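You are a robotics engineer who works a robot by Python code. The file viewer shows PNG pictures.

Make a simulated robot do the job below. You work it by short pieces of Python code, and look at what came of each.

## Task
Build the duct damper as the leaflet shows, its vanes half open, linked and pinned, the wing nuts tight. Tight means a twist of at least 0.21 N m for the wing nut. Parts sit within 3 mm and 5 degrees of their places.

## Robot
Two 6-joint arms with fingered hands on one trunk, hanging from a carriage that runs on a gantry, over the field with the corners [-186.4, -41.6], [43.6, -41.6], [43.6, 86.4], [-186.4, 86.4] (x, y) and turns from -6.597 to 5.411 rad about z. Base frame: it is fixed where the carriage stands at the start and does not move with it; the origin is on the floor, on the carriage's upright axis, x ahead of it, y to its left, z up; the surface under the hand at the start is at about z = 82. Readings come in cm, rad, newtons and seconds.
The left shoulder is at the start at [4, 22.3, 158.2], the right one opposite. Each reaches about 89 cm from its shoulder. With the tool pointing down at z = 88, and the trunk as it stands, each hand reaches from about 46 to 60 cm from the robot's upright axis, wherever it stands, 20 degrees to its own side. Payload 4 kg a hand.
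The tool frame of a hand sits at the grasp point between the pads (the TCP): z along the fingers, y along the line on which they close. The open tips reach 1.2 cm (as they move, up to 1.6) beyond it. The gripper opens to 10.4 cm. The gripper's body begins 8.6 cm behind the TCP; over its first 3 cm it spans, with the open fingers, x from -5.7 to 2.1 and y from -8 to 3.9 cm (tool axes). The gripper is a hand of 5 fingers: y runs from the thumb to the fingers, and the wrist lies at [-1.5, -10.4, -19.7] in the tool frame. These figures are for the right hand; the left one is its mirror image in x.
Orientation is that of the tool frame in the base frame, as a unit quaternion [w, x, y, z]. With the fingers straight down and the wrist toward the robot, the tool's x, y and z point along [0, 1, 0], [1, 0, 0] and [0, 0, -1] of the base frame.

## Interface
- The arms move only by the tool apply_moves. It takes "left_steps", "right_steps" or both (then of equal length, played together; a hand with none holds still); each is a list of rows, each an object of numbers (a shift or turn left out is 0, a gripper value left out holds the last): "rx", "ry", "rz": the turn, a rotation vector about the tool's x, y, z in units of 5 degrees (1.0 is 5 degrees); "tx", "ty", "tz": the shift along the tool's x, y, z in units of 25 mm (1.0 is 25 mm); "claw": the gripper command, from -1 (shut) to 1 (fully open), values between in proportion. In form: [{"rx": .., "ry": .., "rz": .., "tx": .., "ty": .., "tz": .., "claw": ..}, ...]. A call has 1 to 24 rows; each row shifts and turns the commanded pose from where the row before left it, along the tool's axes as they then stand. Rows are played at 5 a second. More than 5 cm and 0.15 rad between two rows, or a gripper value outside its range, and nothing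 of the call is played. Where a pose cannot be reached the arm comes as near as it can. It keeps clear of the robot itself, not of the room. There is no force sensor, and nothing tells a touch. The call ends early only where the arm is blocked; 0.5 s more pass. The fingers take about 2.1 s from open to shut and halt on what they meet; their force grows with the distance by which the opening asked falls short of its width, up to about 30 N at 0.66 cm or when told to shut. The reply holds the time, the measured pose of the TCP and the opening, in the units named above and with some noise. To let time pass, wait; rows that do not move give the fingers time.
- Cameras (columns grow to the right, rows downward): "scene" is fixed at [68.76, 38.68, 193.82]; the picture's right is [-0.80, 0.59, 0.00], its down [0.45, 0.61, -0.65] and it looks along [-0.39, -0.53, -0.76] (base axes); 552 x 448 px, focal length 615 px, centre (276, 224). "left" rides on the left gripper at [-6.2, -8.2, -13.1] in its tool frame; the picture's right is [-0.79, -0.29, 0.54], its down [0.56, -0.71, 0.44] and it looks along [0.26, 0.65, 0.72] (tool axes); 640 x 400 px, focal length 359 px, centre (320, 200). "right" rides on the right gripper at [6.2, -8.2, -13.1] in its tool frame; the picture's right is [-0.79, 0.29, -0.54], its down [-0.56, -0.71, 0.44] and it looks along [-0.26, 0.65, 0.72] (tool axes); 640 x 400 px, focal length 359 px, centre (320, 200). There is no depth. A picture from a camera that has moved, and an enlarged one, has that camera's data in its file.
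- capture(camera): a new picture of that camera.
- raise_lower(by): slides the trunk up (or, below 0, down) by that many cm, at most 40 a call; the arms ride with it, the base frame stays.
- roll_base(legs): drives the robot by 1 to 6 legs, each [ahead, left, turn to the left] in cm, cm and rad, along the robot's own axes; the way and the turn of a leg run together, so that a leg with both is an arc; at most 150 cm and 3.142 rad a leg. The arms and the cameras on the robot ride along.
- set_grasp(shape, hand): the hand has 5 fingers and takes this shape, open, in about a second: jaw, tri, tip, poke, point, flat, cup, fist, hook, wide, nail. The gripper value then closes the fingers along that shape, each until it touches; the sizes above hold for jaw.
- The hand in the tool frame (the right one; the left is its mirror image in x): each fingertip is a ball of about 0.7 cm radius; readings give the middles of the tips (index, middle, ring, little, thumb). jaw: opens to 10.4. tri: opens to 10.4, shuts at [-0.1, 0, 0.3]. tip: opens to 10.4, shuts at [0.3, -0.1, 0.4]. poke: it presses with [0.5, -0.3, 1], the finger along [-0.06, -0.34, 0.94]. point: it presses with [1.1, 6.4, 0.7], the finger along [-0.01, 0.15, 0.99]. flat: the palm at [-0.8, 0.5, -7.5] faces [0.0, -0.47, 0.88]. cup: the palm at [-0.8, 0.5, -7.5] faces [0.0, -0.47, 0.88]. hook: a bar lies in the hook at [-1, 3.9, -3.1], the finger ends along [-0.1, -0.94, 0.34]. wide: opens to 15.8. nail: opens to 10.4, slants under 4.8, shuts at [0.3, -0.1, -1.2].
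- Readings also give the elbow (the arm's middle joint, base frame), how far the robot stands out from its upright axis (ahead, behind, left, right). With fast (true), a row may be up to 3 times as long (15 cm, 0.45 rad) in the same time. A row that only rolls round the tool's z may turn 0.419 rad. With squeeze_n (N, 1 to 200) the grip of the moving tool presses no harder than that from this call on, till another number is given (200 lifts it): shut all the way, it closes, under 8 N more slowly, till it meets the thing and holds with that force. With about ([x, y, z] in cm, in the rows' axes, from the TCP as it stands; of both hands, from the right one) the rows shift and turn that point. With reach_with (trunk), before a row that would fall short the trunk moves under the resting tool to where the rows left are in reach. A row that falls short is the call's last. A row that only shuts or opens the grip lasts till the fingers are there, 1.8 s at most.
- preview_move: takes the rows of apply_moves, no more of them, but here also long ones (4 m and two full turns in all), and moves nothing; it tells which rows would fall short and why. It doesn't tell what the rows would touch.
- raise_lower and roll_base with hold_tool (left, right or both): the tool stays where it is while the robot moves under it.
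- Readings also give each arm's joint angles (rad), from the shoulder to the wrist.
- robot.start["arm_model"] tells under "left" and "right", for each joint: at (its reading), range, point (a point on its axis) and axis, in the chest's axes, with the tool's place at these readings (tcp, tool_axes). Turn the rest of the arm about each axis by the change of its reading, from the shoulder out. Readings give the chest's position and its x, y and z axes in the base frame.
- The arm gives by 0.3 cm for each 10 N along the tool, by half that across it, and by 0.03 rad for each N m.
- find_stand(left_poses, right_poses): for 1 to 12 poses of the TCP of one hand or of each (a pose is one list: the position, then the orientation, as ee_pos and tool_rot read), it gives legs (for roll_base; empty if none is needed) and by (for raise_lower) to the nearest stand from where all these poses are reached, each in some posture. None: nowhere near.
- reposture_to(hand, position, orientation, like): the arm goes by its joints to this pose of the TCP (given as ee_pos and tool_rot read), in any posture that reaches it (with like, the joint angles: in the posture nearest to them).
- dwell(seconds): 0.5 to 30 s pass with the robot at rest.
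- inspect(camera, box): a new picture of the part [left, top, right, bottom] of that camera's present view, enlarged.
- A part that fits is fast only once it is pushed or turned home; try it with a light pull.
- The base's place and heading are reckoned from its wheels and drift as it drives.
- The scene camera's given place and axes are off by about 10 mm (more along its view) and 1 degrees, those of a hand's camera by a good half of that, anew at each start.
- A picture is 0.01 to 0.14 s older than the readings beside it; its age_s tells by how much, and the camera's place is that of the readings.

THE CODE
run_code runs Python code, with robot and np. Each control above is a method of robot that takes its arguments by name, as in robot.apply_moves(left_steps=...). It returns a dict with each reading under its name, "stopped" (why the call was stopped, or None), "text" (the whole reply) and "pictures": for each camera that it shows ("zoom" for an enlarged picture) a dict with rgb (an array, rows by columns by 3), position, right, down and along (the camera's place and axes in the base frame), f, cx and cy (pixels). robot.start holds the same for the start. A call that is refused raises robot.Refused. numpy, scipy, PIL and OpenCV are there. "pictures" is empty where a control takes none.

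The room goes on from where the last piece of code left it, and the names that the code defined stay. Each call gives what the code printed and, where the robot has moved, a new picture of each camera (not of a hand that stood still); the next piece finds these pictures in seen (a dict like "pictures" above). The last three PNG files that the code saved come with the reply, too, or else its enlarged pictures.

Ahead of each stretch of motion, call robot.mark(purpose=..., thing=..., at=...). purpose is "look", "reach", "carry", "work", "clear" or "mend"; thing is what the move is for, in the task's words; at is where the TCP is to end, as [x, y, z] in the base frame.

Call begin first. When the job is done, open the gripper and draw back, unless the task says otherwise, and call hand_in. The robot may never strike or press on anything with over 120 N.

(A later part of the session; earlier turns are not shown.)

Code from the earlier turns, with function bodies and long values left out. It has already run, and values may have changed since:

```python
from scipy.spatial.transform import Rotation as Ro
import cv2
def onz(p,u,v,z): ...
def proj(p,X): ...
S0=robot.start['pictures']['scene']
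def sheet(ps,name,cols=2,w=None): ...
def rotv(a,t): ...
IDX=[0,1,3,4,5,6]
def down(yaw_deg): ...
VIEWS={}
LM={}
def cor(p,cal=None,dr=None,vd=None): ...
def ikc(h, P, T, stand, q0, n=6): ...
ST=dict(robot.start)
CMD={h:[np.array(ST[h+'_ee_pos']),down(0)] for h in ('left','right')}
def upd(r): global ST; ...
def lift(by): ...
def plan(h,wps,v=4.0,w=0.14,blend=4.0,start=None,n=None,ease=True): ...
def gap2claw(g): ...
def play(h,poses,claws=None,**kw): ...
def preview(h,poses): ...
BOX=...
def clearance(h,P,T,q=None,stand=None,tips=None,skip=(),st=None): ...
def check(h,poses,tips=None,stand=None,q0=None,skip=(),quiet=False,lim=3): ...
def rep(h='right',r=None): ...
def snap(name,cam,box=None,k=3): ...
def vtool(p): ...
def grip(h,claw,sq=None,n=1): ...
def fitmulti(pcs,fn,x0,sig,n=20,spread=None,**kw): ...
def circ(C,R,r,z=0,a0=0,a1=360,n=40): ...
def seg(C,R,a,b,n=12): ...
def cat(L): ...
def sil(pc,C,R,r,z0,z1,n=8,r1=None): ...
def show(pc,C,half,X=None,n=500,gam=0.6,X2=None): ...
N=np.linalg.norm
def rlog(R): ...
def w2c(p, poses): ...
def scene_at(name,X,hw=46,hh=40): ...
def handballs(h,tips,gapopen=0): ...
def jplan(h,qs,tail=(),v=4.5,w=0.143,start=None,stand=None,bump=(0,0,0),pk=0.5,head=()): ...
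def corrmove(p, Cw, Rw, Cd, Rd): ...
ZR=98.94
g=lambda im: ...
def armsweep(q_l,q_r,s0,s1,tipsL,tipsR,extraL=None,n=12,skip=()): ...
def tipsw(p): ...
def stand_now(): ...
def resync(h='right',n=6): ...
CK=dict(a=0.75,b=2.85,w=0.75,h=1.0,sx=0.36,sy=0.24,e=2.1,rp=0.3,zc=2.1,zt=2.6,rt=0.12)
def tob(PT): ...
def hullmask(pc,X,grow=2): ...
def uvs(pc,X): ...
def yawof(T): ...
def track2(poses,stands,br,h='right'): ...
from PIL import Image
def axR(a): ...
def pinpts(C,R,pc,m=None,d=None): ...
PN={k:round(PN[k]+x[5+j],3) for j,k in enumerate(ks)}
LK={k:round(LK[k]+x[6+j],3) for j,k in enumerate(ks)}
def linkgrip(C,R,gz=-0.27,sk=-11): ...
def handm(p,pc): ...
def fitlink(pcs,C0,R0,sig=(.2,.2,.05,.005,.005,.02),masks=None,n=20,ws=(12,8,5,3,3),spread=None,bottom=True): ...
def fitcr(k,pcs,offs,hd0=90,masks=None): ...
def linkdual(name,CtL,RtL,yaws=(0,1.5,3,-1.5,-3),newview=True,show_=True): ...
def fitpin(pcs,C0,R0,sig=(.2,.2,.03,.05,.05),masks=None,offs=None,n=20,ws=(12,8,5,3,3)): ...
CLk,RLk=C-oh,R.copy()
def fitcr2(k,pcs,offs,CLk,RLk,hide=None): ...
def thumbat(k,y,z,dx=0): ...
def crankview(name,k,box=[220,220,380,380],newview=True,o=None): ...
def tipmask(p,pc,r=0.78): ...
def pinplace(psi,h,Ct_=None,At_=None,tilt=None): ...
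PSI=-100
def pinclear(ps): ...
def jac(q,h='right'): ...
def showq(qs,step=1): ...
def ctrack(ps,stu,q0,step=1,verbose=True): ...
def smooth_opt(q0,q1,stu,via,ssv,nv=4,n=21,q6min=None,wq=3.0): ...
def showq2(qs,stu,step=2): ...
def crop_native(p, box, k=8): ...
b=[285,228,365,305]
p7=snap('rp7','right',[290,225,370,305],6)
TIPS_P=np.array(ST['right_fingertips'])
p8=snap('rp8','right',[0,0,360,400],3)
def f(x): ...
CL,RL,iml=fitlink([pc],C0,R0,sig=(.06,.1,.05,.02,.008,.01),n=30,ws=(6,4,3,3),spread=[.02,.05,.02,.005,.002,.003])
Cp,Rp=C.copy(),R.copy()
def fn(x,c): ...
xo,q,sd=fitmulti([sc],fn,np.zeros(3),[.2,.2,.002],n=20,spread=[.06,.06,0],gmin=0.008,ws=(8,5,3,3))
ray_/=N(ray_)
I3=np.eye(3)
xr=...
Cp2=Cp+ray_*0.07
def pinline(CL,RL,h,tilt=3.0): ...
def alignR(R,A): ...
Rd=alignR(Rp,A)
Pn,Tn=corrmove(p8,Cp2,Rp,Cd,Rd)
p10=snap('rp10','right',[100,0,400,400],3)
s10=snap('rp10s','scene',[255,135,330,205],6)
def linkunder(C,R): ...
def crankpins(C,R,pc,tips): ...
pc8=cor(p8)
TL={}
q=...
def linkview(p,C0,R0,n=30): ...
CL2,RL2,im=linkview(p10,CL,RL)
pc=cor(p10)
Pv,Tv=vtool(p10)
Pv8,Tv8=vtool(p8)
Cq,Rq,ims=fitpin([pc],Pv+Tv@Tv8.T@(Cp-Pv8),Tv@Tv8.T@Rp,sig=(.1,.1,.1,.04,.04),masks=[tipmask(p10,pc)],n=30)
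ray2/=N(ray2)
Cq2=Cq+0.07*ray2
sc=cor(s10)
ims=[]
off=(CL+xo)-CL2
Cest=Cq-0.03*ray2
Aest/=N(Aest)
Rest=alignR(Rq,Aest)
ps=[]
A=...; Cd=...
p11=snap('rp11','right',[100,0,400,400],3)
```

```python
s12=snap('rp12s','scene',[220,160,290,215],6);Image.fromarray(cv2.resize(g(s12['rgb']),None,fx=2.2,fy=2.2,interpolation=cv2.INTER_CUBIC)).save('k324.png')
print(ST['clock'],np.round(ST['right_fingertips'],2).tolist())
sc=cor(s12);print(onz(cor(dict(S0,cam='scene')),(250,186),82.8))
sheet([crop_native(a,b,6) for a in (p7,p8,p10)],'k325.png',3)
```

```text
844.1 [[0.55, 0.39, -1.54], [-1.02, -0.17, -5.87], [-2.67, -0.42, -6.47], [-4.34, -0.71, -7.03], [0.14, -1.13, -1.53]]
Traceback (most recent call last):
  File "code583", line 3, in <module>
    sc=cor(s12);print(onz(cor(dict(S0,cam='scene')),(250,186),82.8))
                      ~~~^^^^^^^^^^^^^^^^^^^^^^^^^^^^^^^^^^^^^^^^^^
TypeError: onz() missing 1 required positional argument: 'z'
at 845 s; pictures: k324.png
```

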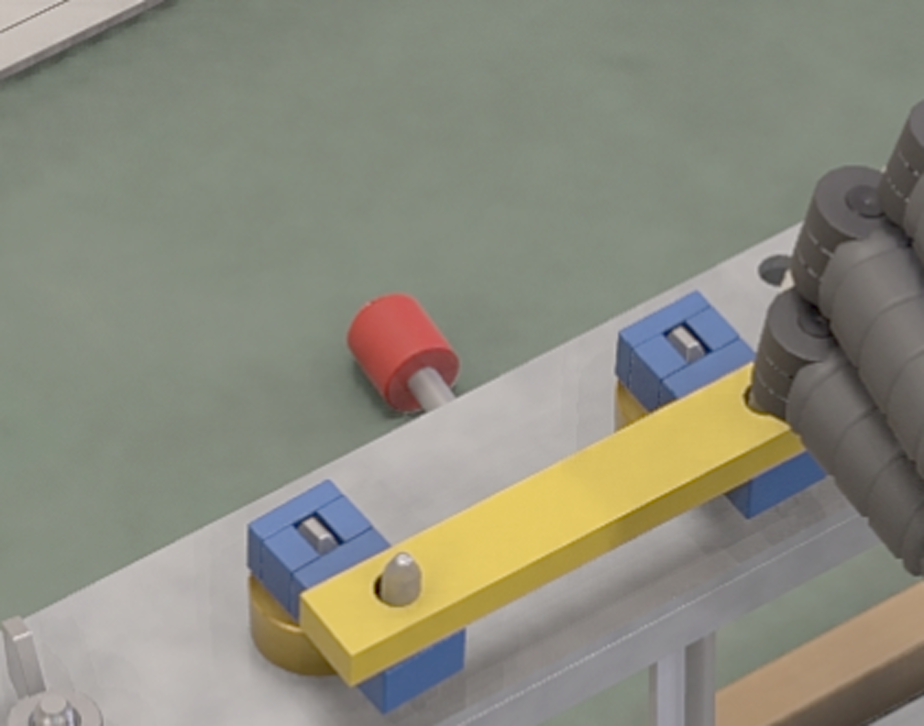

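```python
sc=cor(s12)
Cu=onz(sc,420/2.2,380/2.2,82.8);Ch=onz(sc,385/2.2,325/2.2,82.8);print(Cu,Ch)
A=Ch-Cu;A/=N(A)
rail=[np.array([x,y,z]) for x in(-4.5,28.7) for y in(-36.25,-30.55) for z in(97.6,98.94)]
Cf,Rf,ims=fitpin([sc],Cu,axR(A),sig=(.4,.4,.02,.02,.15),masks=[hullmask(sc,rail,2)],n=60)
sheet([crop_native(a,b,6) for a in (p7,p8,p10)],'k325.png',3);Image.fromarray(ims[0]).save('k326.png')
CL3,RL3,im=linkview(p11,CL2,RL2)
print('link in p11 rel. to tool vs p10:',(CL3-vtool(p11)[0])-(CL2-vtool(p10)[0]))
```

```text
[  9.73 -49.94  82.8 ] [  9.44 -51.53  82.8 ]
pin q 0.55 [  9.7  -49.92  82.8 ] axis [-0.14 -0.99 -0.  ] hd -97.9 sd [0.03 0.03 0.02] [1.  1.5]
link q 0.94 [ 12.13 -31.13 101.62] [-0.06  0.07 -0.08] sd [0.01 0.03 0.01]
link in p11 rel. to tool vs p10: [ 0.02 -0.    1.76]
at 845 s; pictures: k325.png, k326.png
```

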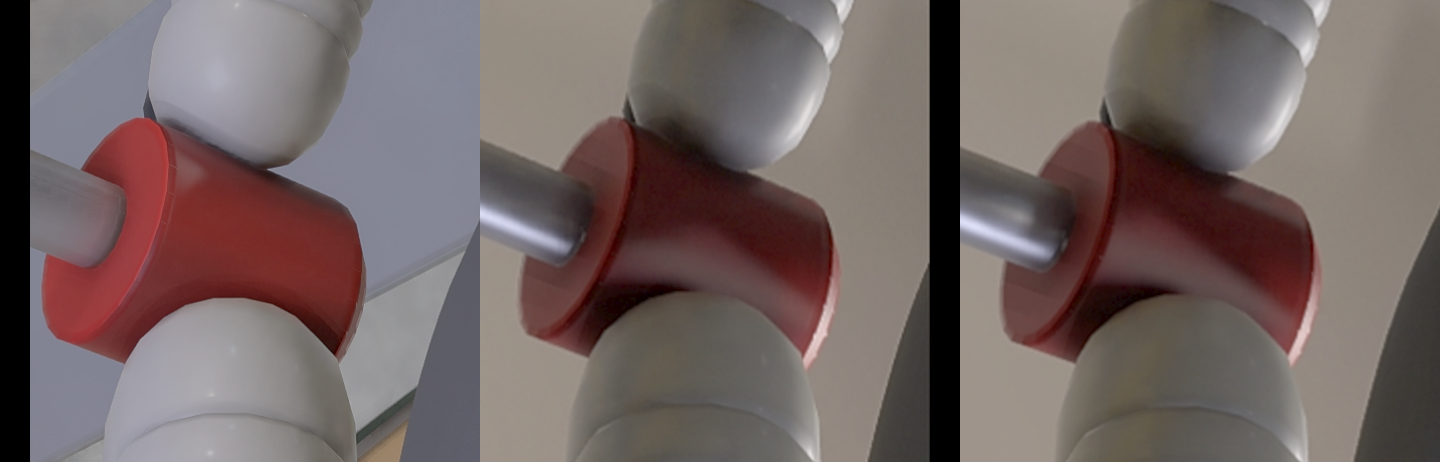

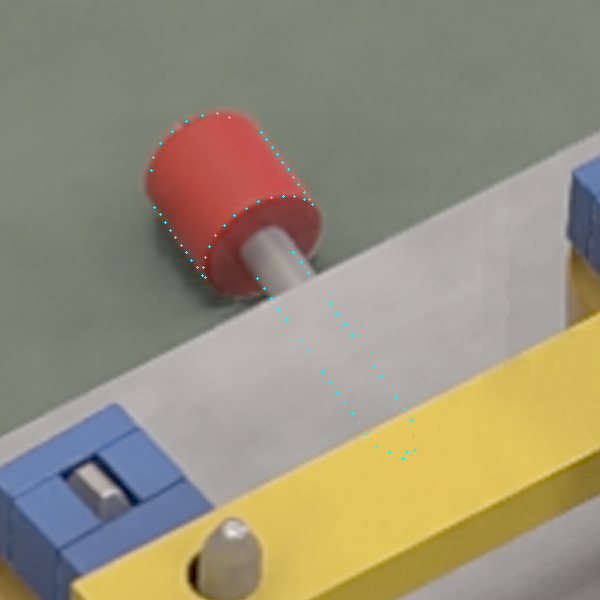

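```python
p13=snap('rp13','right',[280,215,370,305],6);Pv,Tv=vtool(p13)
s13=scene_at('rp13s',Pv+Tv@[0.3,-0.3,-1.2],18,18)
sheet([g(p13['rgb']),cv2.resize(g(s13['rgb']),None,fx=2.5,fy=2.5,interpolation=cv2.INTER_CUBIC)],'k327.png',2)
L=[]
for n_,v in VIEWS.items():
    if v['cam']=='left': L.append(n_)
print(L,len(VIEWS))
print([n_ for n_,v in VIEWS.items() if v['cam']=='scene'][-70:])
```

```text
['L124', 'L124z', 'L124y', 'L127', 'L128', 'L129', 'L130', 'L131', 'L132', 'L133', 'L134', 'L135', 'L136', 'L137', 'L138', 'L143', 'L148', 'L149', 'L154', 'L155', 'L156', 'L157', 'L158'] 510
['S165', 'S165l', 'S165c', 'S165t', 'S171', 'S172', 'S173', 'S174', 'S175', 'S176', 'S177', 'S178', 'S191', 'S192', 'S192b', 'S193b', 'S194b', 'S199', 'S200', 'S207', 'S208', 'S216', 'S217', 'S227', 'S228_1', 'S228_2', 'S228_3', 'S228_4', 'S229', 'S230', 'S235', 'S236', 'S237', 'S238', 'S238v', 'S239v', 'S240', 'S242', 'S243', 'S248', 'S249', 'S250', 'S251v', 'S252', 'S276', 'S276b', 'S277', 'S278', 'S279', 'S280', 'S281', 'S282', 'S282p', 'S283a', 'S283b', 'S284a', 'S284b', 'S284c', 'S285', 'rp1s', 'rp2s', 'rp3s', 'rp4s', 'rp6s', 'rp8s', 'rp9s', 'rp10s', 'rp11s', 'rp12s', 'rp13s']
at 845 s; pictures: k327.png
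```

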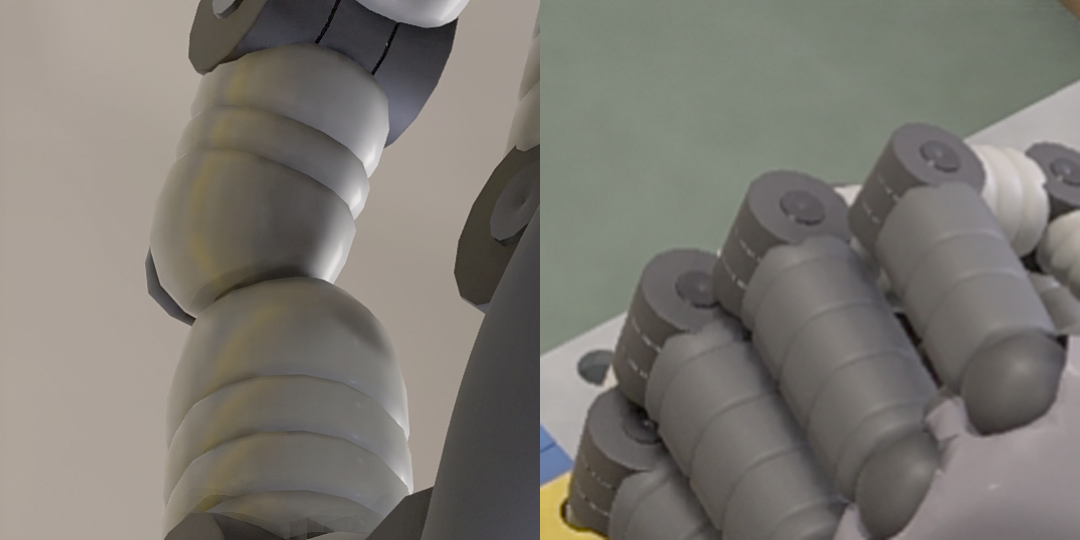

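```python
PC0,PR0=Cf.copy(),Rf.copy()
BOX['redpin']=[[8.5,-52,82],[11,-45.8,83.6]]
NAILS=np.array(ST['right_fingertips'])   # shut
NAIL2=np.array([[0.70,1.4,-1.25],[-0.97,-0.3,-5.3],[-2.7,-0.48,-6.1],[-4.29,-0.82,-6.6],[0.05,-1.7,-1.3]])
def shaftpick(sk=0,xu=-0.85,zt=81.72):
    hd=np.degrees(np.arctan2(-PR0[1,2],-PR0[0,2]));T=down(hd-90+sk)@rotv(np.array([1.,0,0]),np.radians(-1))
    P=PC0-T@np.array([xu,-0.3,0]);P[2]=zt;return P,T
Pk=tob(shaftpick());print(Pk[0],yawof(Pk[1]))
st=stand_now();hs=[138,140,142,144,146,148,150]
stands=[(st[0],st[1],st[2],z) for z in hs]
for br in (1,-1):
    Q,X=track2([(Pk[0]+[0,0,12],Pk[1]),(Pk[0]+[0,0,8],Pk[1]),(Pk[0]+[0,0,4],Pk[1]),Pk],stands,br)
    print('pick br',br)
    for z,s_,q,x in zip(hs,stands,Q,X):
        q7=np.zeros(7);q7[IDX]=x[-1];print(z,q.round(2),x[-1].round(2),clearance('right',Pk[0],Pk[1],q7,s_,NAIL2,skip=('redpin','table','apron'))[:3])
```

```text
[ 10.12 -49.09  81.72] -8.015666312191431
pick br 1
138 [0.33 0.47 0.54 0.43] [-0.12  0.86  0.78 -1.21  0.73  1.67] [(2.3, 'vane4', 'cam'), (2.9, 'toprail', 'cam'), (3.6, 'nutL', 'fore')]
140 [0.42 0.51 0.52 0.32] [-0.05  0.81  0.67 -1.21  0.75  1.59] [(2.3, 'vane4', 'cam'), (2.9, 'toprail', 'cam'), (3.0, 'nutL', 'fore')]
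142 [0.47 0.54 0.43 0.19] [ 0.02  0.77  0.54 -1.21  0.77  1.48] [(2.3, 'vane4', 'cam'), (2.4, 'nutL', 'fore'), (2.9, 'toprail', 'cam')]
144 [0.51 0.52 0.32 0.02] [ 0.13  0.72  0.37 -1.2   0.79  1.35] [(1.9, 'nutL', 'fore'), (2.3, 'vane4', 'cam'), (2.8, 'toprail', 'fore')]
146 [ 0.54  0.43  0.19 -9.  ] [ 0.36  0.67  0.03 -1.16  0.85  1.07] [(2.3, 'vane4', 'cam'), (2.7, 'toprail', 'fore'), (2.8, 'nutL', 'fore')]
148 [ 0.52  0.32  0.02 -9.  ] [ 0.42  0.64  0.03 -1.12  0.83  0.96] [(2.3, 'vane4', 'cam'), (2.9, 'toprail', 'cam'), (3.9, 'nutL', 'fore')]
150 [ 0.43  0.19 -9.   -9.  ] [ 0.44  0.62  0.03 -1.07  0.8   0.89] [(2.3, 'vane4', 'cam'), (2.9, 'toprail', 'cam'), (4.3, 'crankT4', 'fore')]
pick br -1
138 [ 0.09 -9.    0.42  0.5 ] [-0.2   0.93  1.24  1.52 -0.65 -0.82] [(2.3, 'vane4', 'cam'), (2.9, 'toprail', 'cam'), (4.3, 'nutL', 'fore')]
140 [0.17 0.37 0.46 0.52] [-0.13  0.87  1.15  1.52 -0.67 -0.91] [(2.3, 'vane4', 'cam'), (2.9, 'toprail', 'cam'), (4.3, 'postL', 'cam')]
142 [0.29 0.42 0.5  0.54] [-0.06  0.82  1.04  1.53 -0.69 -1.01] [(2.3, 'vane4', 'cam'), (2.9, 'toprail', 'cam'), (4.3, 'postL', 'cam')]
144 [0.37 0.46 0.52 0.56] [ 0.02  0.78  0.91  1.55 -0.71 -1.13] [(2.3, 'vane4', 'cam'), (2.9, 'toprail', 'cam'), (4.3, 'postL', 'cam')]
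146 [0.42 0.5  0.54 0.37] [ 0.13  0.74  0.72  1.58 -0.74 -1.28] [(2.3, 'vane4', 'cam'), (2.9, 'toprail', 'cam'), (4.3, 'postL', 'cam')]
148 [ 0.46  0.52  0.56 -9.  ] [ 0.28  0.7   0.47  1.63 -0.77 -1.49] [(2.3, 'vane4', 'cam'), (2.9, 'toprail', 'cam'), (4.3, 'postL', 'cam')]
150 [ 0.5   0.54  0.37 -9.  ] [ 0.11  0.68  0.72  1.6  -0.67 -1.33] [(2.3, 'vane4', 'cam'), (2.9, 'toprail', 'cam'), (4.3, 'postL', 'cam')]
at 845 s; pictures: none, as the robot has not moved
```

```python
DZ=21.5;st2=(st[0],st[1],st[2],st[3]-DZ)
Ph=(Pk[0]+[0,-0.8,4+DZ],Pk[1])
qh,e,_=ikc('right',Ph[0],Ph[1],st,np.array([-0.3,0.9,0,1.0,-1.2,0.7,1.8]));print(qh,e)
P0,T0=CMD['right'];qn=np.array(ST['right_joint angles']);Pl=(P0+[0,0,2.0],T0);qa,e,_=ikc('right',Pl[0],Pl[1],st,qn);print(qa,e)
TIPS_P=NAIL2
Q1,c=smooth_opt(qa,qh,st,[np.array([11.6,-36,109.5]),np.array([10.8,-44,109.5])],[0.3,0.7],q6min=0.5);print(c);showq2(Q1,st)
qh2,e,_=ikc('right',Ph[0],Ph[1],st,np.array([-0.3,0.9,0,1.3,1.5,-0.65,-0.7]));print(qh2,e)
Q2,c=smooth_opt(qa,qh2,st,[np.array([11.6,-36,109.5]),np.array([10.8,-44,109.5])],[0.3,0.7]);print(c);showq2(Q2,st)
print([ (c.round(1).tolist(),r) for c,r,n_ in handballs('right',NAIL2) if n_=='cam'])
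```

```text
[-0.17  0.93  0.    0.85 -1.19  0.73  1.75] 0.00010623380378582114
[-0.32  0.01  0.    1.36  0.9   1.03 -2.2 ] 0.0024735405779149804
82.97594946093155
0 [-0.32  0.01  1.36  0.9   1.03 -2.2 ] [ 12.1 -31.5 107.6] pin [-0.    0.06  1.  ] (3.4, 'pinT3', 'nailj') det 2.14
2 [-0.42  0.09  1.52  0.96  0.86 -2.09] [ 11.9 -32.9 108.2] pin [-0.07 -0.07  1.  ] (3.5, 'pinT3', 'nailj') det 1.74
4 [-0.51  0.2   1.64  1.02  0.71 -1.93] [ 11.9 -34.  108.9] pin [-0.11 -0.21  0.97] (4.2, 'pinT3', 'nailj') det 1.33
6 [-0.58  0.36  1.68  1.04  0.61 -1.68] [ 11.6 -36.1 109.2] pin [-0.11 -0.36  0.93] (4.9, 'pinT3', 'thumb') det 1.03
8 [-0.6   0.51  1.64  0.98  0.55 -1.34] [ 11.2 -39.1 109.2] pin [-0.08 -0.51  0.86] (3.3, 'linkT', 'cam') det 0.84
10 [-0.59  0.63  1.52  0.78  0.51 -0.88] [ 10.9 -42.5 109.1] pin [-0.03 -0.65  0.76] (3.4, 'pinT4', 'cam') det 0.72
12 [-0.54  0.71  1.36  0.45  0.49 -0.34] [ 10.5 -45.7 108.8] pin [ 0.05 -0.77  0.63] (6.3, 'pinT4', 'cam') det 0.69
14 [-0.47  0.78  1.18  0.03  0.49  0.24] [ 10.1 -48.2 108.1] pin [ 0.12 -0.87  0.47] (9.5, 'nutL', 'cam') det 0.76
16 [-0.38  0.84  1.03 -0.4   0.52  0.8 ] [  9.9 -49.6 107.4] pin [ 0.15 -0.94  0.3 ] (12.9, 'nutL', 'cam') det 0.91
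18 [-0.28  0.88  0.92 -0.81  0.61  1.3 ] [ 10.4 -49.8 107.2] pin [ 0.14 -0.98  0.12] (15.3, 'toprail', 'nailj') det 1.05
20 [-0.17  0.93  0.85 -1.19  0.73  1.75] [ 10.1 -49.9 107.2] pin [ 0.07 -1.   -0.04] (15.6, 'toprail', 'tip0') det 1.17
rot 120.0 [(0.2, 'linkT', 0), (0.5, 'linkT', 1), (0.9, 'linkT', 2)]
[-0.25  1.01  0.    1.31  1.56 -0.63 -0.76] 0.00013947980439803041
61.67883359340787
0 [-0.32  0.01  1.36  0.9   1.03 -2.2 ] [ 12.1 -31.5 107.6] pin [-0.    0.06  1.  ] (3.4, 'pinT3', 'nailj') det 2.14
2 [-0.41  0.11  1.56  1.1   0.88 -2.23] [ 11.6 -33.8 108.4] pin [-0.05 -0.08  1.  ] (3.7, 'pinT3', 'nailj') det 1.76
4 [-0.49  0.24  1.71  1.35  0.75 -2.24] [ 11.7 -35.7 109.3] pin [-0.09 -0.22  0.97] (4.8, 'pinT3', 'thumb') det 1.42
6 [-0.54  0.44  1.79  1.63  0.68 -2.21] [ 11.4 -38.4 109.5] pin [-0.1  -0.37  0.92] (6.0, 'linkT', 'cam') det 1.25
8 [-0.59  0.65  1.8   1.89  0.61 -2.11] [ 11.  -41.4 109.4] pin [-0.08 -0.52  0.85] (4.8, 'pinT4', 'cam') det 1.12
10 [-0.62  0.84  1.76  2.04  0.51 -1.94] [ 10.7 -44.  109.2] pin [-0.05 -0.66  0.75] (5.1, 'pinT4', 'cam') det 0.91
12 [-0.62  0.97  1.69  2.07  0.35 -1.71] [ 10.5 -46.3 108.8] pin [-0.01 -0.78  0.62] (7.0, 'pinT4', 'cam') det 0.63
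14 [-0.58  1.04  1.58  2.01  0.14 -1.46] [ 10.2 -48.3 108.2] pin [ 0.04 -0.88  0.47] (9.7, 'pinT4', 'cam') det 0.30
16 [-0.51  1.06  1.47  1.89 -0.1  -1.2 ] [  9.8 -49.6 107.5] pin [ 0.08 -0.95  0.3 ] (12.8, 'pinT4', 'cam') det -0.07
18 [-0.39  1.04  1.38  1.73 -0.36 -0.97] [ 10.  -49.9 107.1] pin [ 0.1  -0.99  0.13] (15.2, 'toprail', 'nailj') det -0.45
20 [-0.25  1.01  1.31  1.56 -0.63 -0.76] [ 10.1 -49.9 107.2] pin [ 0.07 -1.   -0.04] (15.6, 'toprail', 'tip0') det -0.81
rot 105.0 [(0.2, 'linkT', 0), (0.6, 'linkT', 1), (1.3, 'linkT', 2)]
[([6.6, -9.2, -14.2], 2.5)]
at 845 s; pictures: none, as the robot has not moved
```

```python
Q1,c=smooth_opt(qa,qh,st,[np.array([11.6,-36,110.3]),np.array([10.8,-44,110.3])],[0.3,0.7],q6min=0.5)
ps=jplan('right',list(Q1),head=[Pl],v=4.5,w=0.14)
check('right',ps,NAIL2,skip=('redpin',),lim=4)
t=preview('right',ps);print(t[:40]);assert t.startswith('every row')
print(armsweep(np.array(ST['left_joint angles']),qh,st,st2,ST['left_fingertips'],NAIL2,skip=('redpin','table')))
robot.mark(purpose='mend',thing='red pin',at=[float(v) for v in Pk[0]])
play('right',ps,[None]*4+[gap2claw(1.9)]*(len(ps)-4));rep()
print(np.round(ST['right_fingertips'],2).tolist(),stand_now())
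```

```text
rows 17 ikerr 0.01 maxdq 0.39 qend [-0.17  0.93  0.    0.85 -1.19  0.73  1.75] min|q6| 0.49 margin 0.42(j2) [(3.3, 'pinT3', 'nailj', 0), (3.8, 'linkT', 'nailj', 0), (3.8, 'pinT2', 'nailj', 0), (3.8, 'pinT4', 'cam', 7)]
every row is in reach
right fingertips a
[(3.4, 'toprail', 'right', 'cam', np.float64(1.0)), (4.0, 'toprail', 'right', 'cam', np.float64(0.9)), (5.0, 'toprail', 'right', 'cam', np.float64(0.8))]
right t 848.7 P [ 10.04 -49.95 107.01] dP [-0.08 -0.06 -0.21] dR [ 0.23  0.13 -0.28] gap 1.9 q [-0.16  0.93  0.    0.84 -1.19  0.73  1.75]
[[0.65, 1.58, -1.06], [-0.97, -0.4, -4.72], [-2.6, -0.74, -5.49], [-4.19, -0.96, -6.15], [0.04, -1.84, -1.24]] (-3.16, 21.1, -0.35246193801216547, 160.79)
at 849 s; pictures: scene, right
```

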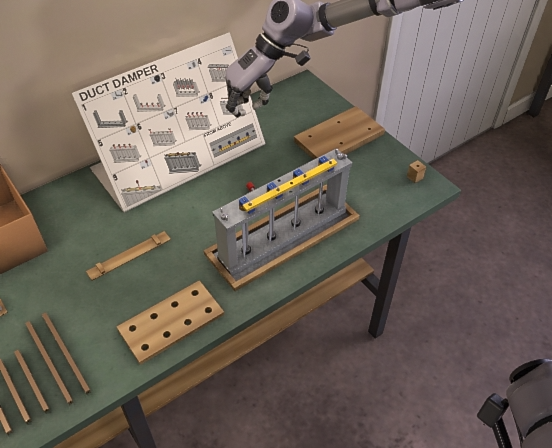

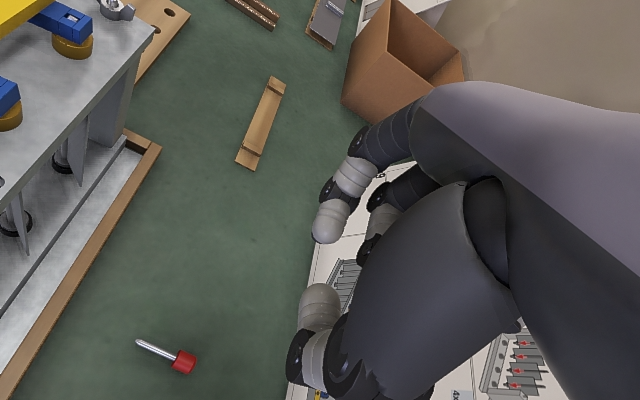

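```python
p14=snap('rp14','right',[110,310,230,395],6);Pv,Tv=vtool(p14)
s14=scene_at('rp14s',Pv+Tv@[0.3,-0.3,-1.5],18,16);sc=cor(s14)
im=cv2.resize(g(s14['rgb']),None,fx=3.5,fy=3.5,interpolation=cv2.INTER_CUBIC)
for t in tipsw(p14)[[0,4]]:
    u,v=proj(sc,t);cv2.circle(im,(int((u+.5)*3.5),int((v+.5)*3.5)),int(0.7*sc['f']/((t-sc['position'])@sc['along'])*3.5),(0,255,255),1)
Image.fromarray(im).save('k328.png');print(Tv.T@(sc['position']-Pv)/N(sc['position']-Pv))
pc=cor(p14);Cf2,Rf2,ims=fitpin([pc],Cf,Rf,sig=(.4,.4,.02,.02,.1),n=40)
s15=snap('rp15s','scene',[225,145,345,220],6);sc=cor(s15)
Cs,Rs,iml=fitlink([sc],CLk,RLk,sig=(.2,.2,.02,.03,.005,.02))
sheet([ims[0],iml[0]],'k329.png',2)
```

```text
[ 0.71  0.33 -0.62]
pin q 0.77 [  9.7 -49.9  82.8] axis [-0.11 -0.99  0.01] hd -96.4 sd [0.01 0.01 0.02] [0.9 0.2]
link q 0.92 [ 12.08 -31.07 101.8 ] yaw -0.27 pitch 0.18 roll -6.3 sd [0.02 0.02 0.02] [0.85 0.11 0.1 ]
at 849 s; pictures: k328.png, k329.png
```

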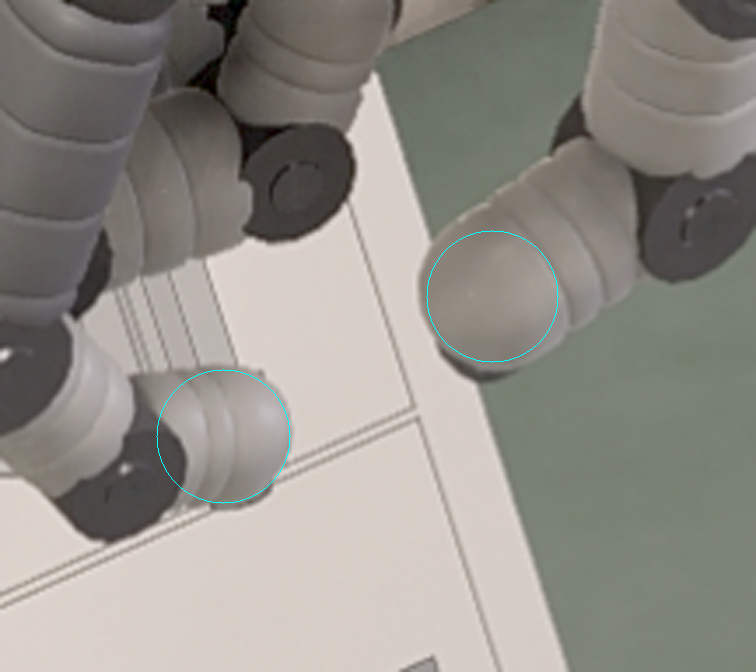

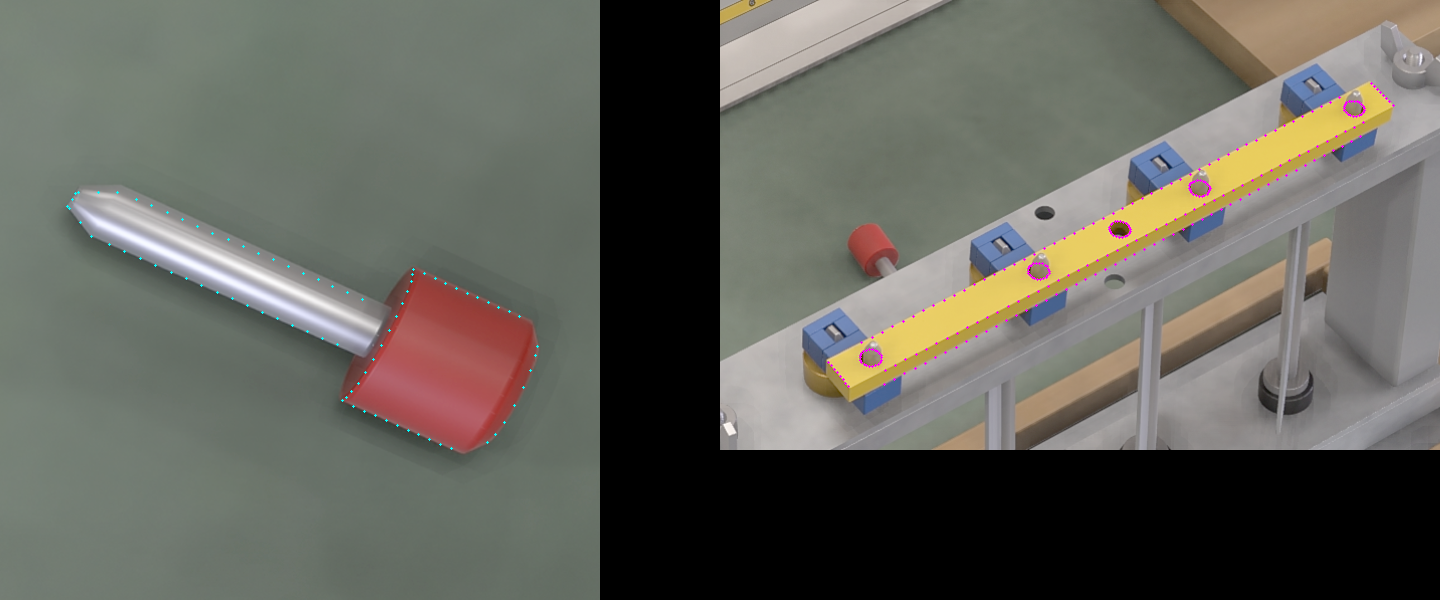

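```python
lift(-DZ);rep();resync('right');print(stand_now())
p=snap('rp16','right',[150,195,350,345],5);pc=cor(p)
C1,R1,ims=fitpin([pc],Cf2,Rf2,sig=(.3,.3,.03,.02,.08),masks=[tipmask(p,pc)],n=30)
C1z,R1z,_=fitpin([pc],C1,R1,sig=(.3,.3,.3,.02,.08),masks=[tipmask(p,pc)],n=30)
Image.fromarray(ims[0]).save('k330.png');print(vtool(p)[0],np.round(ST['right_fingertips'],2).tolist())
```

```text
right t 851.9 P [ 10.15 -50.01  85.6 ] dP [ 0.03 -0.12 -0.12] dR [ 0.3   0.04 -0.26] gap 1.9 q [-0.15  0.92  0.    0.83 -1.19  0.74  1.74]
resync [ 0.03 -0.05 -0.1 ] [ 0.28  0.02 -0.25] sd [0.01 0.06 0.02]
(-2.99, 20.95, -0.3523335686059373, 139.45)
pin q 0.65 [  9.74 -49.92  82.8 ] axis [-0.11 -0.99  0.  ] hd -96.6 sd [0.01 0.02 0.03] [1.  0.5]
pin q 0.69 [  9.65 -49.82  83.04] axis [-0.11 -0.99  0.  ] hd -96.4 sd [0.02 0.02 0.04] [1.  0.5]
[ 10.15 -50.03  85.6 ] [[0.65, 1.58, -1.06], [-0.97, -0.4, -4.72], [-2.6, -0.74, -5.49], [-4.19, -0.96, -6.15], [0.04, -1.84, -1.24]]
at 852 s; pictures: scene, right, left, k330.png
```

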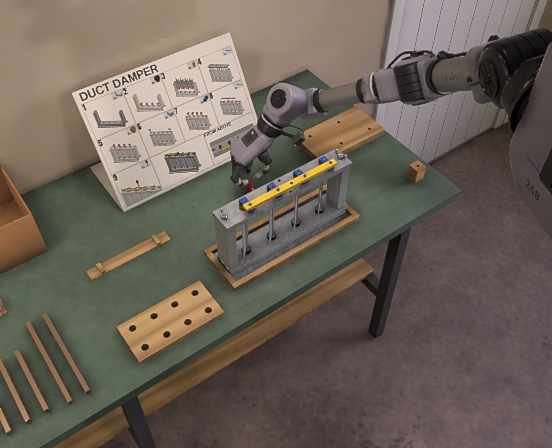

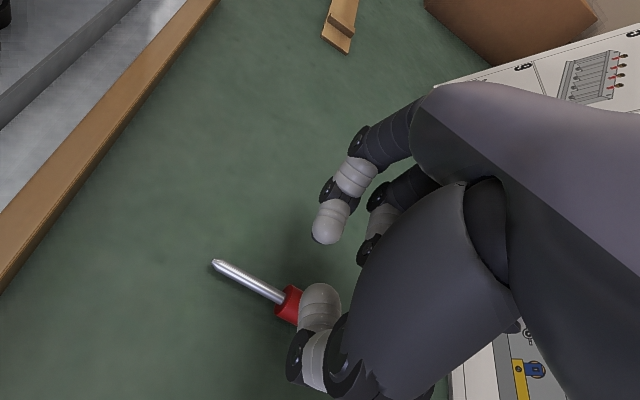

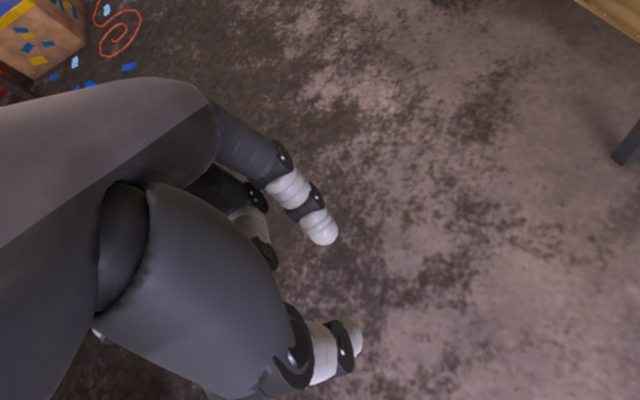

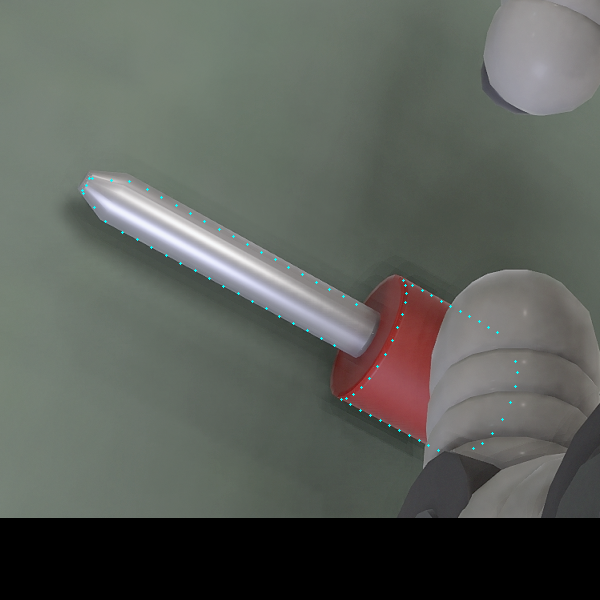

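```python
PC0,PR0=C1*0.6+C1z*0.4,R1.copy();PC0[2]=82.8
def shaftpick(sk=-8,a=1.05,zt=81.8):
    hd=np.degrees(np.arctan2(-PR0[1,2],-PR0[0,2]));T=down(hd-90+sk)@rotv(np.array([1.,0,0]),np.radians(-1))
    P=PC0-a*PR0[:,2]-T@np.array([0.35,-0.28,0]);P[2]=zt;return P,T
Pw,Tw=shaftpick();print(Pw,yawof(Tw),Tw.T@PR0[:,2])
(Pc,Tc),=w2c(p,[(Pw,Tw)])
ps=plan('right',[(Pc+[0,0,1.9],Tc),(Pc,Tc)],v=1.6,w=0.1,blend=0.8)
check('right',ps,NAIL2,skip=('redpin','table','apron'),lim=4)
for sk in (-4,0):
    P_,T_=tob(shaftpick(sk));check('right',[(P_,T_)],NAIL2,skip=('redpin','table','apron'),lim=4)
```

```text
[ 10.01 -49.25  81.8 ] -14.555897888326541 [-0.99  0.14 -0.  ]
rows 4 ikerr 0.00 maxdq 0.07 qend [-0.15  0.84  0.    0.8  -1.21  0.63  1.76] min|q6| 0.62 margin 0.76(j4) [(1.5, 'vane4', 'cam', 1), (1.7, 'toprail', 'cam', 1), (3.2, 'vane3', 'cam', 1), (3.4, 'nutL', 'fore', 3), (3.6, 'bush4', 'cam', 1)]
rows 1 ikerr 0.00 maxdq 0.09 qend [-0.11  0.83  0.    0.75 -1.2   0.7   1.67] min|q6| 0.70 margin 0.71(j4) [(2.1, 'vane4', 'cam', 0), (2.6, 'toprail', 'cam', 0), (3.3, 'nutL', 'fore', 0)]
rows 1 ikerr 0.01 maxdq 0.16 qend [-0.07  0.83  0.    0.7  -1.2   0.76  1.59] min|q6| 0.76 margin 0.66(j4) [(2.6, 'vane4', 'cam', 0), (3.2, 'toprail', 'cam', 0), (3.3, 'nutL', 'fore', 0)]
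at 852 s; pictures: none, as the robot has not moved
```

```python
Pw,Tw=shaftpick(-3,1.15)
(Pc,Tc),=w2c(p,[(Pw,Tw)])
ps=plan('right',[(Pc+[0,0,1.9],Tc),(Pc,Tc)],v=1.6,w=0.1,blend=0.8)
check('right',ps,NAIL2,skip=('redpin','table','apron'),lim=4)
play('right',ps);rep()
p2=snap('rp17','right',[200,170,380,330],5);pc=cor(p2);Pv,Tv=vtool(p2)
C2,R2,ims=fitpin([pc],C1,R1,sig=(.3,.3,.2,.02,.08),masks=[tipmask(p2,pc)],n=40)
print('underside in tool',(Tv.T@(C2-Pv)).round(2),(Tv.T@R2[:,2]).round(2),np.round(ST['right_fingertips'],2)[[0,4]].tolist())
s2=scene_at('rp17s',Pv+[0,0,2],20,18)
sheet([ims[0],cv2.resize(g(s2['rgb']),None,fx=2.7,fy=2.7,interpolation=cv2.INTER_CUBIC)],'k331.png',2)
```

```text
rows 4 ikerr 0.00 maxdq 0.05 qend [-0.11  0.83  0.    0.75 -1.2   0.71  1.65] min|q6| 0.69 margin 0.71(j4) [(2.0, 'vane4', 'cam', 1), (2.3, 'toprail', 'cam', 1), (3.3, 'nutL', 'fore', 3)]
right t 853.0 P [  9.95 -49.08  81.72] dP [-0.09 -0.03 -0.11] dR [-0.05  0.29 -0.03] gap 1.9 q [-0.09  0.83  0.    0.73 -1.22  0.72  1.66]
pin q 0.40 [  9.6  -49.97  82.59] axis [-0.12 -0.99  0.01] hd -96.8 sd [0.03 0.04 0.07] [1.1 0.7]
underside in tool [-0.92 -0.19 -0.88] [-1.    0.05 -0.  ] [[0.65, 1.58, -1.06], [0.04, -1.84, -1.24]]
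at 853 s; pictures: scene, right, k331.png
```

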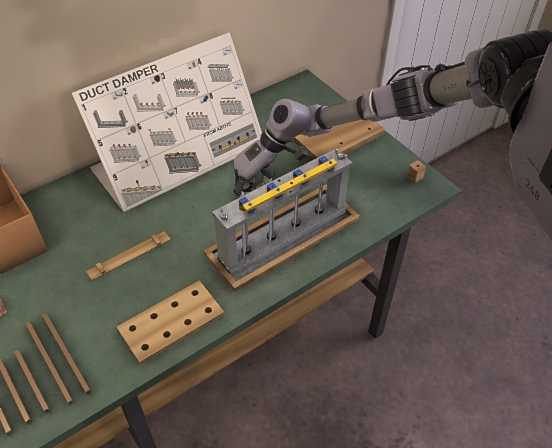

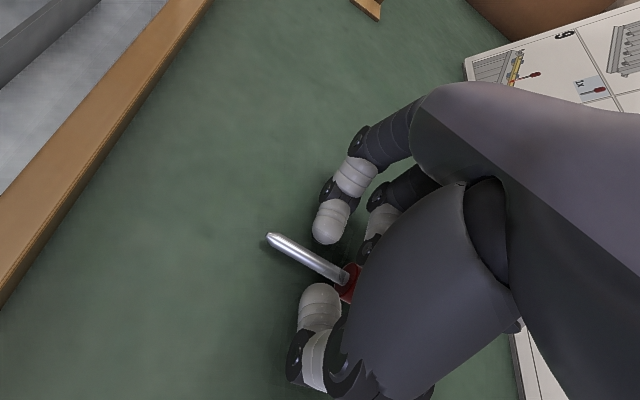

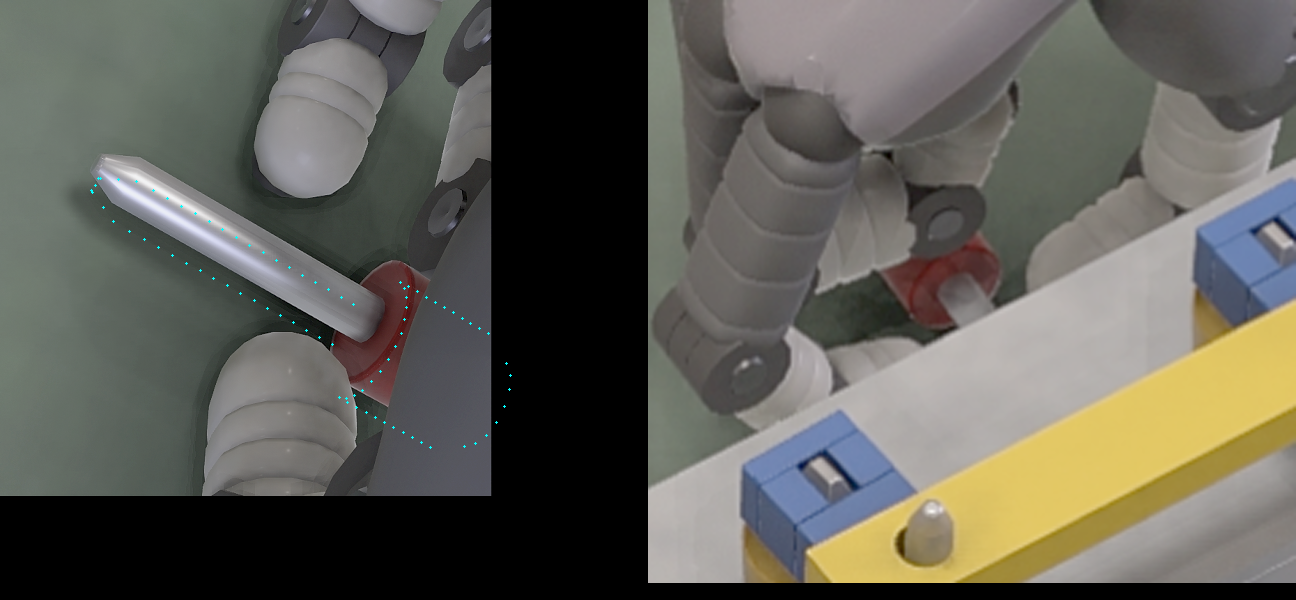

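```python
C0_=C2-0.25*pc['down']-0.05*pc['right']
C2,R2,ims=fitpin([pc],C0_,R2,sig=(.12,.12,.2,.02,.04),masks=[tipmask(p2,pc,0.85)],n=40,ws=(8,5,3,3))
print('underside in tool',(Tv.T@(C2-Pv)).round(2),(Tv.T@R2[:,2]).round(2))
Image.fromarray(ims[0]).save('k332.png')
```

```text
pin q 0.37 [  9.78 -49.89  82.66] axis [-0.12 -0.99  0.  ] hd -96.9 sd [0.03 0.03 0.06] [1.  0.7]
underside in tool [-0.81 -0.03 -0.94] [-1.    0.05  0.  ]
at 853 s; pictures: k332.png
```

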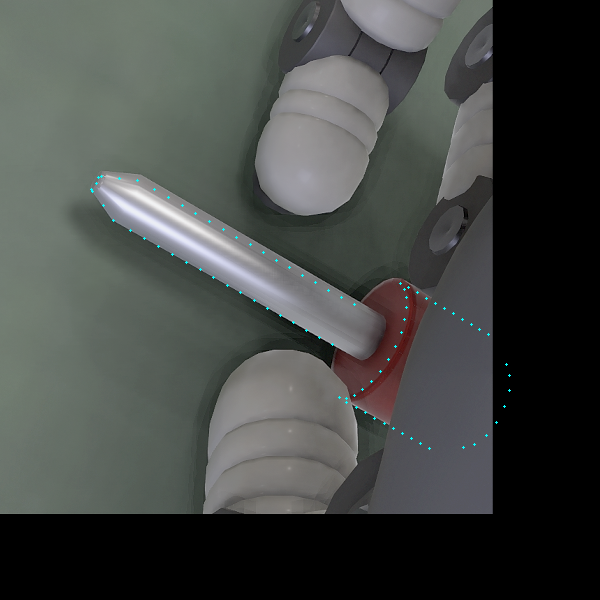

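```python
grip('right',-1,4,2);rep();print(np.round(ST['right_fingertips'],2)[[0,4]].tolist())
pa=snap('rp18','right',[240,200,370,320],6)
P0,T0=CMD['right']
play('right',[(P0+[0,0,0.5],T0),(P0+[0,-0.2,1.2],T0),(P0+[0,-0.5,2.0],T0)]);rep();print(np.round(ST['right_fingertips'],2)[[0,4]].tolist())
pb=snap('rp19','right',[240,200,370,320],6);Pv,Tv=vtool(pb)
sb=scene_at('rp19s',Pv+[0,0,1.5],18,16)
b=[245,205,365,315]
sheet([crop_native(pa,b,5),crop_native(pb,b,5),cv2.resize(g(sb['rgb']),None,fx=2.7,fy=2.7,interpolation=cv2.INTER_CUBIC)],'k333.png',3)
```

```text
right t 854.5 P [  9.93 -49.12  81.76] dP [-0.11 -0.08 -0.06] dR [-0.15  0.41 -0.04] gap 0.17 q [-0.09  0.83  0.    0.73 -1.22  0.71  1.66]
[[0.58, 0.49, -1.18], [0.09, -1.13, -1.35]]
right t 855.7 P [ 10.03 -49.61  83.67] dP [-0.01 -0.06 -0.16] dR [-0.17  0.39 -0.08] gap 0.06 q [-0.13  0.88  0.    0.8  -1.22  0.71  1.72]
[[0.58, 0.49, -1.18], [0.01, -1.04, -1.3]]
at 856 s; pictures: scene, right, k333.png
```

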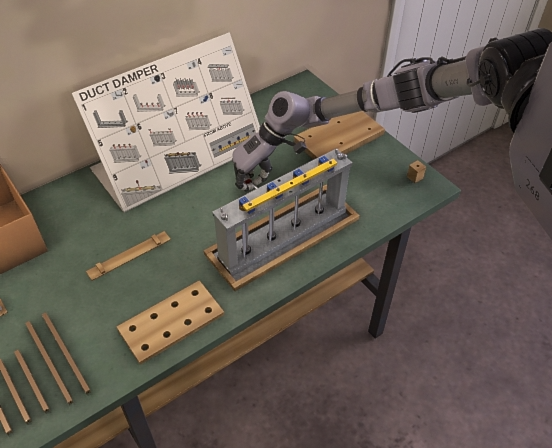

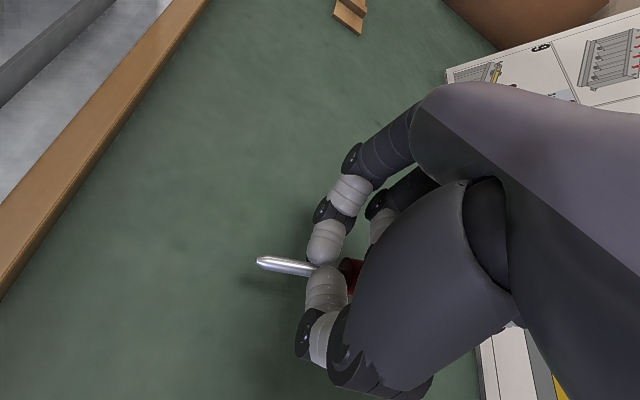

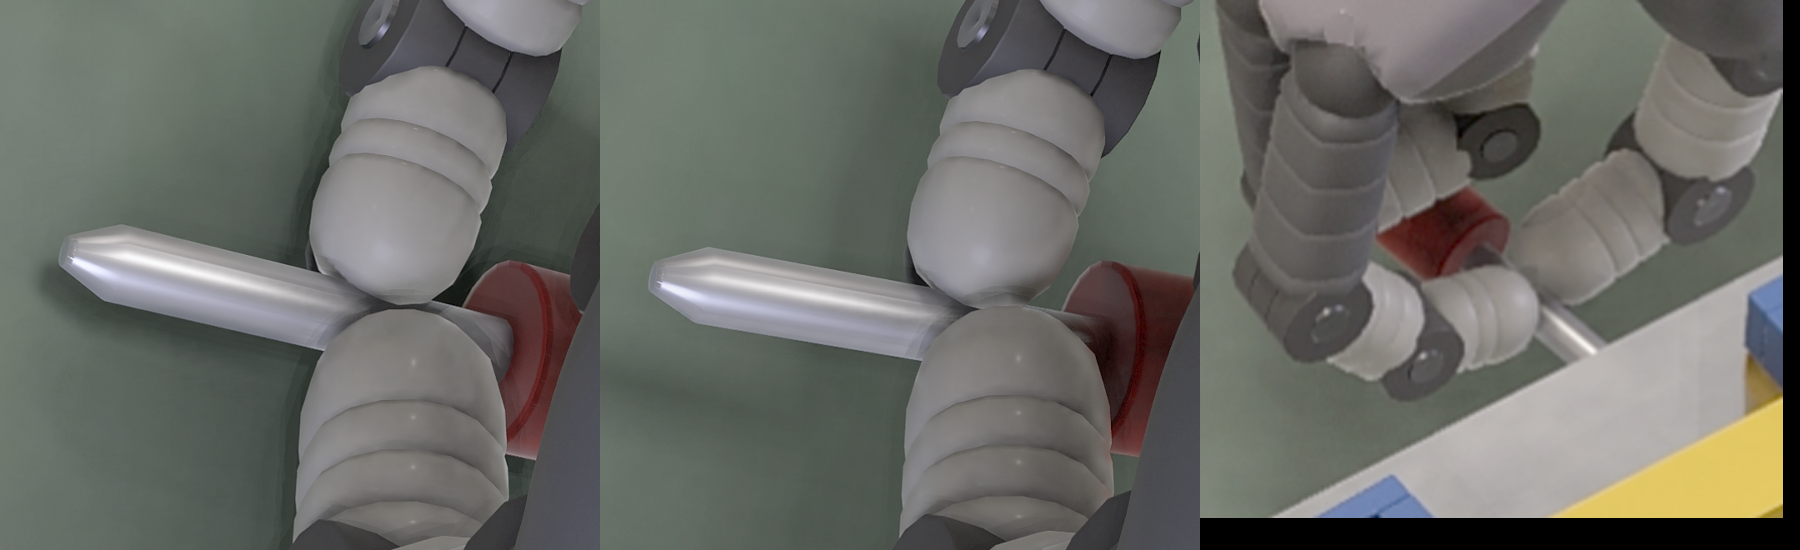

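```python
upd(robot.dwell(seconds=3.0));print(ST['right_finger_gap'],np.round(ST['right_fingertips'],2)[[0,4]].tolist())
pd_=snap('rp20','right',[240,200,370,320],6);Pv,Tv=vtool(pd_)
sd_=scene_at('rp20s',Pv+[0,0,1.5],18,16)
sheet([crop_native(pb,b,5),crop_native(pd_,b,5),cv2.resize(g(sd_['rgb']),None,fx=2.7,fy=2.7,interpolation=cv2.INTER_CUBIC)],'k334.png',3)
```

```text
0.06 [[0.58, 0.49, -1.18], [0.01, -1.04, -1.3]]
at 859 s; pictures: scene, k334.png
```

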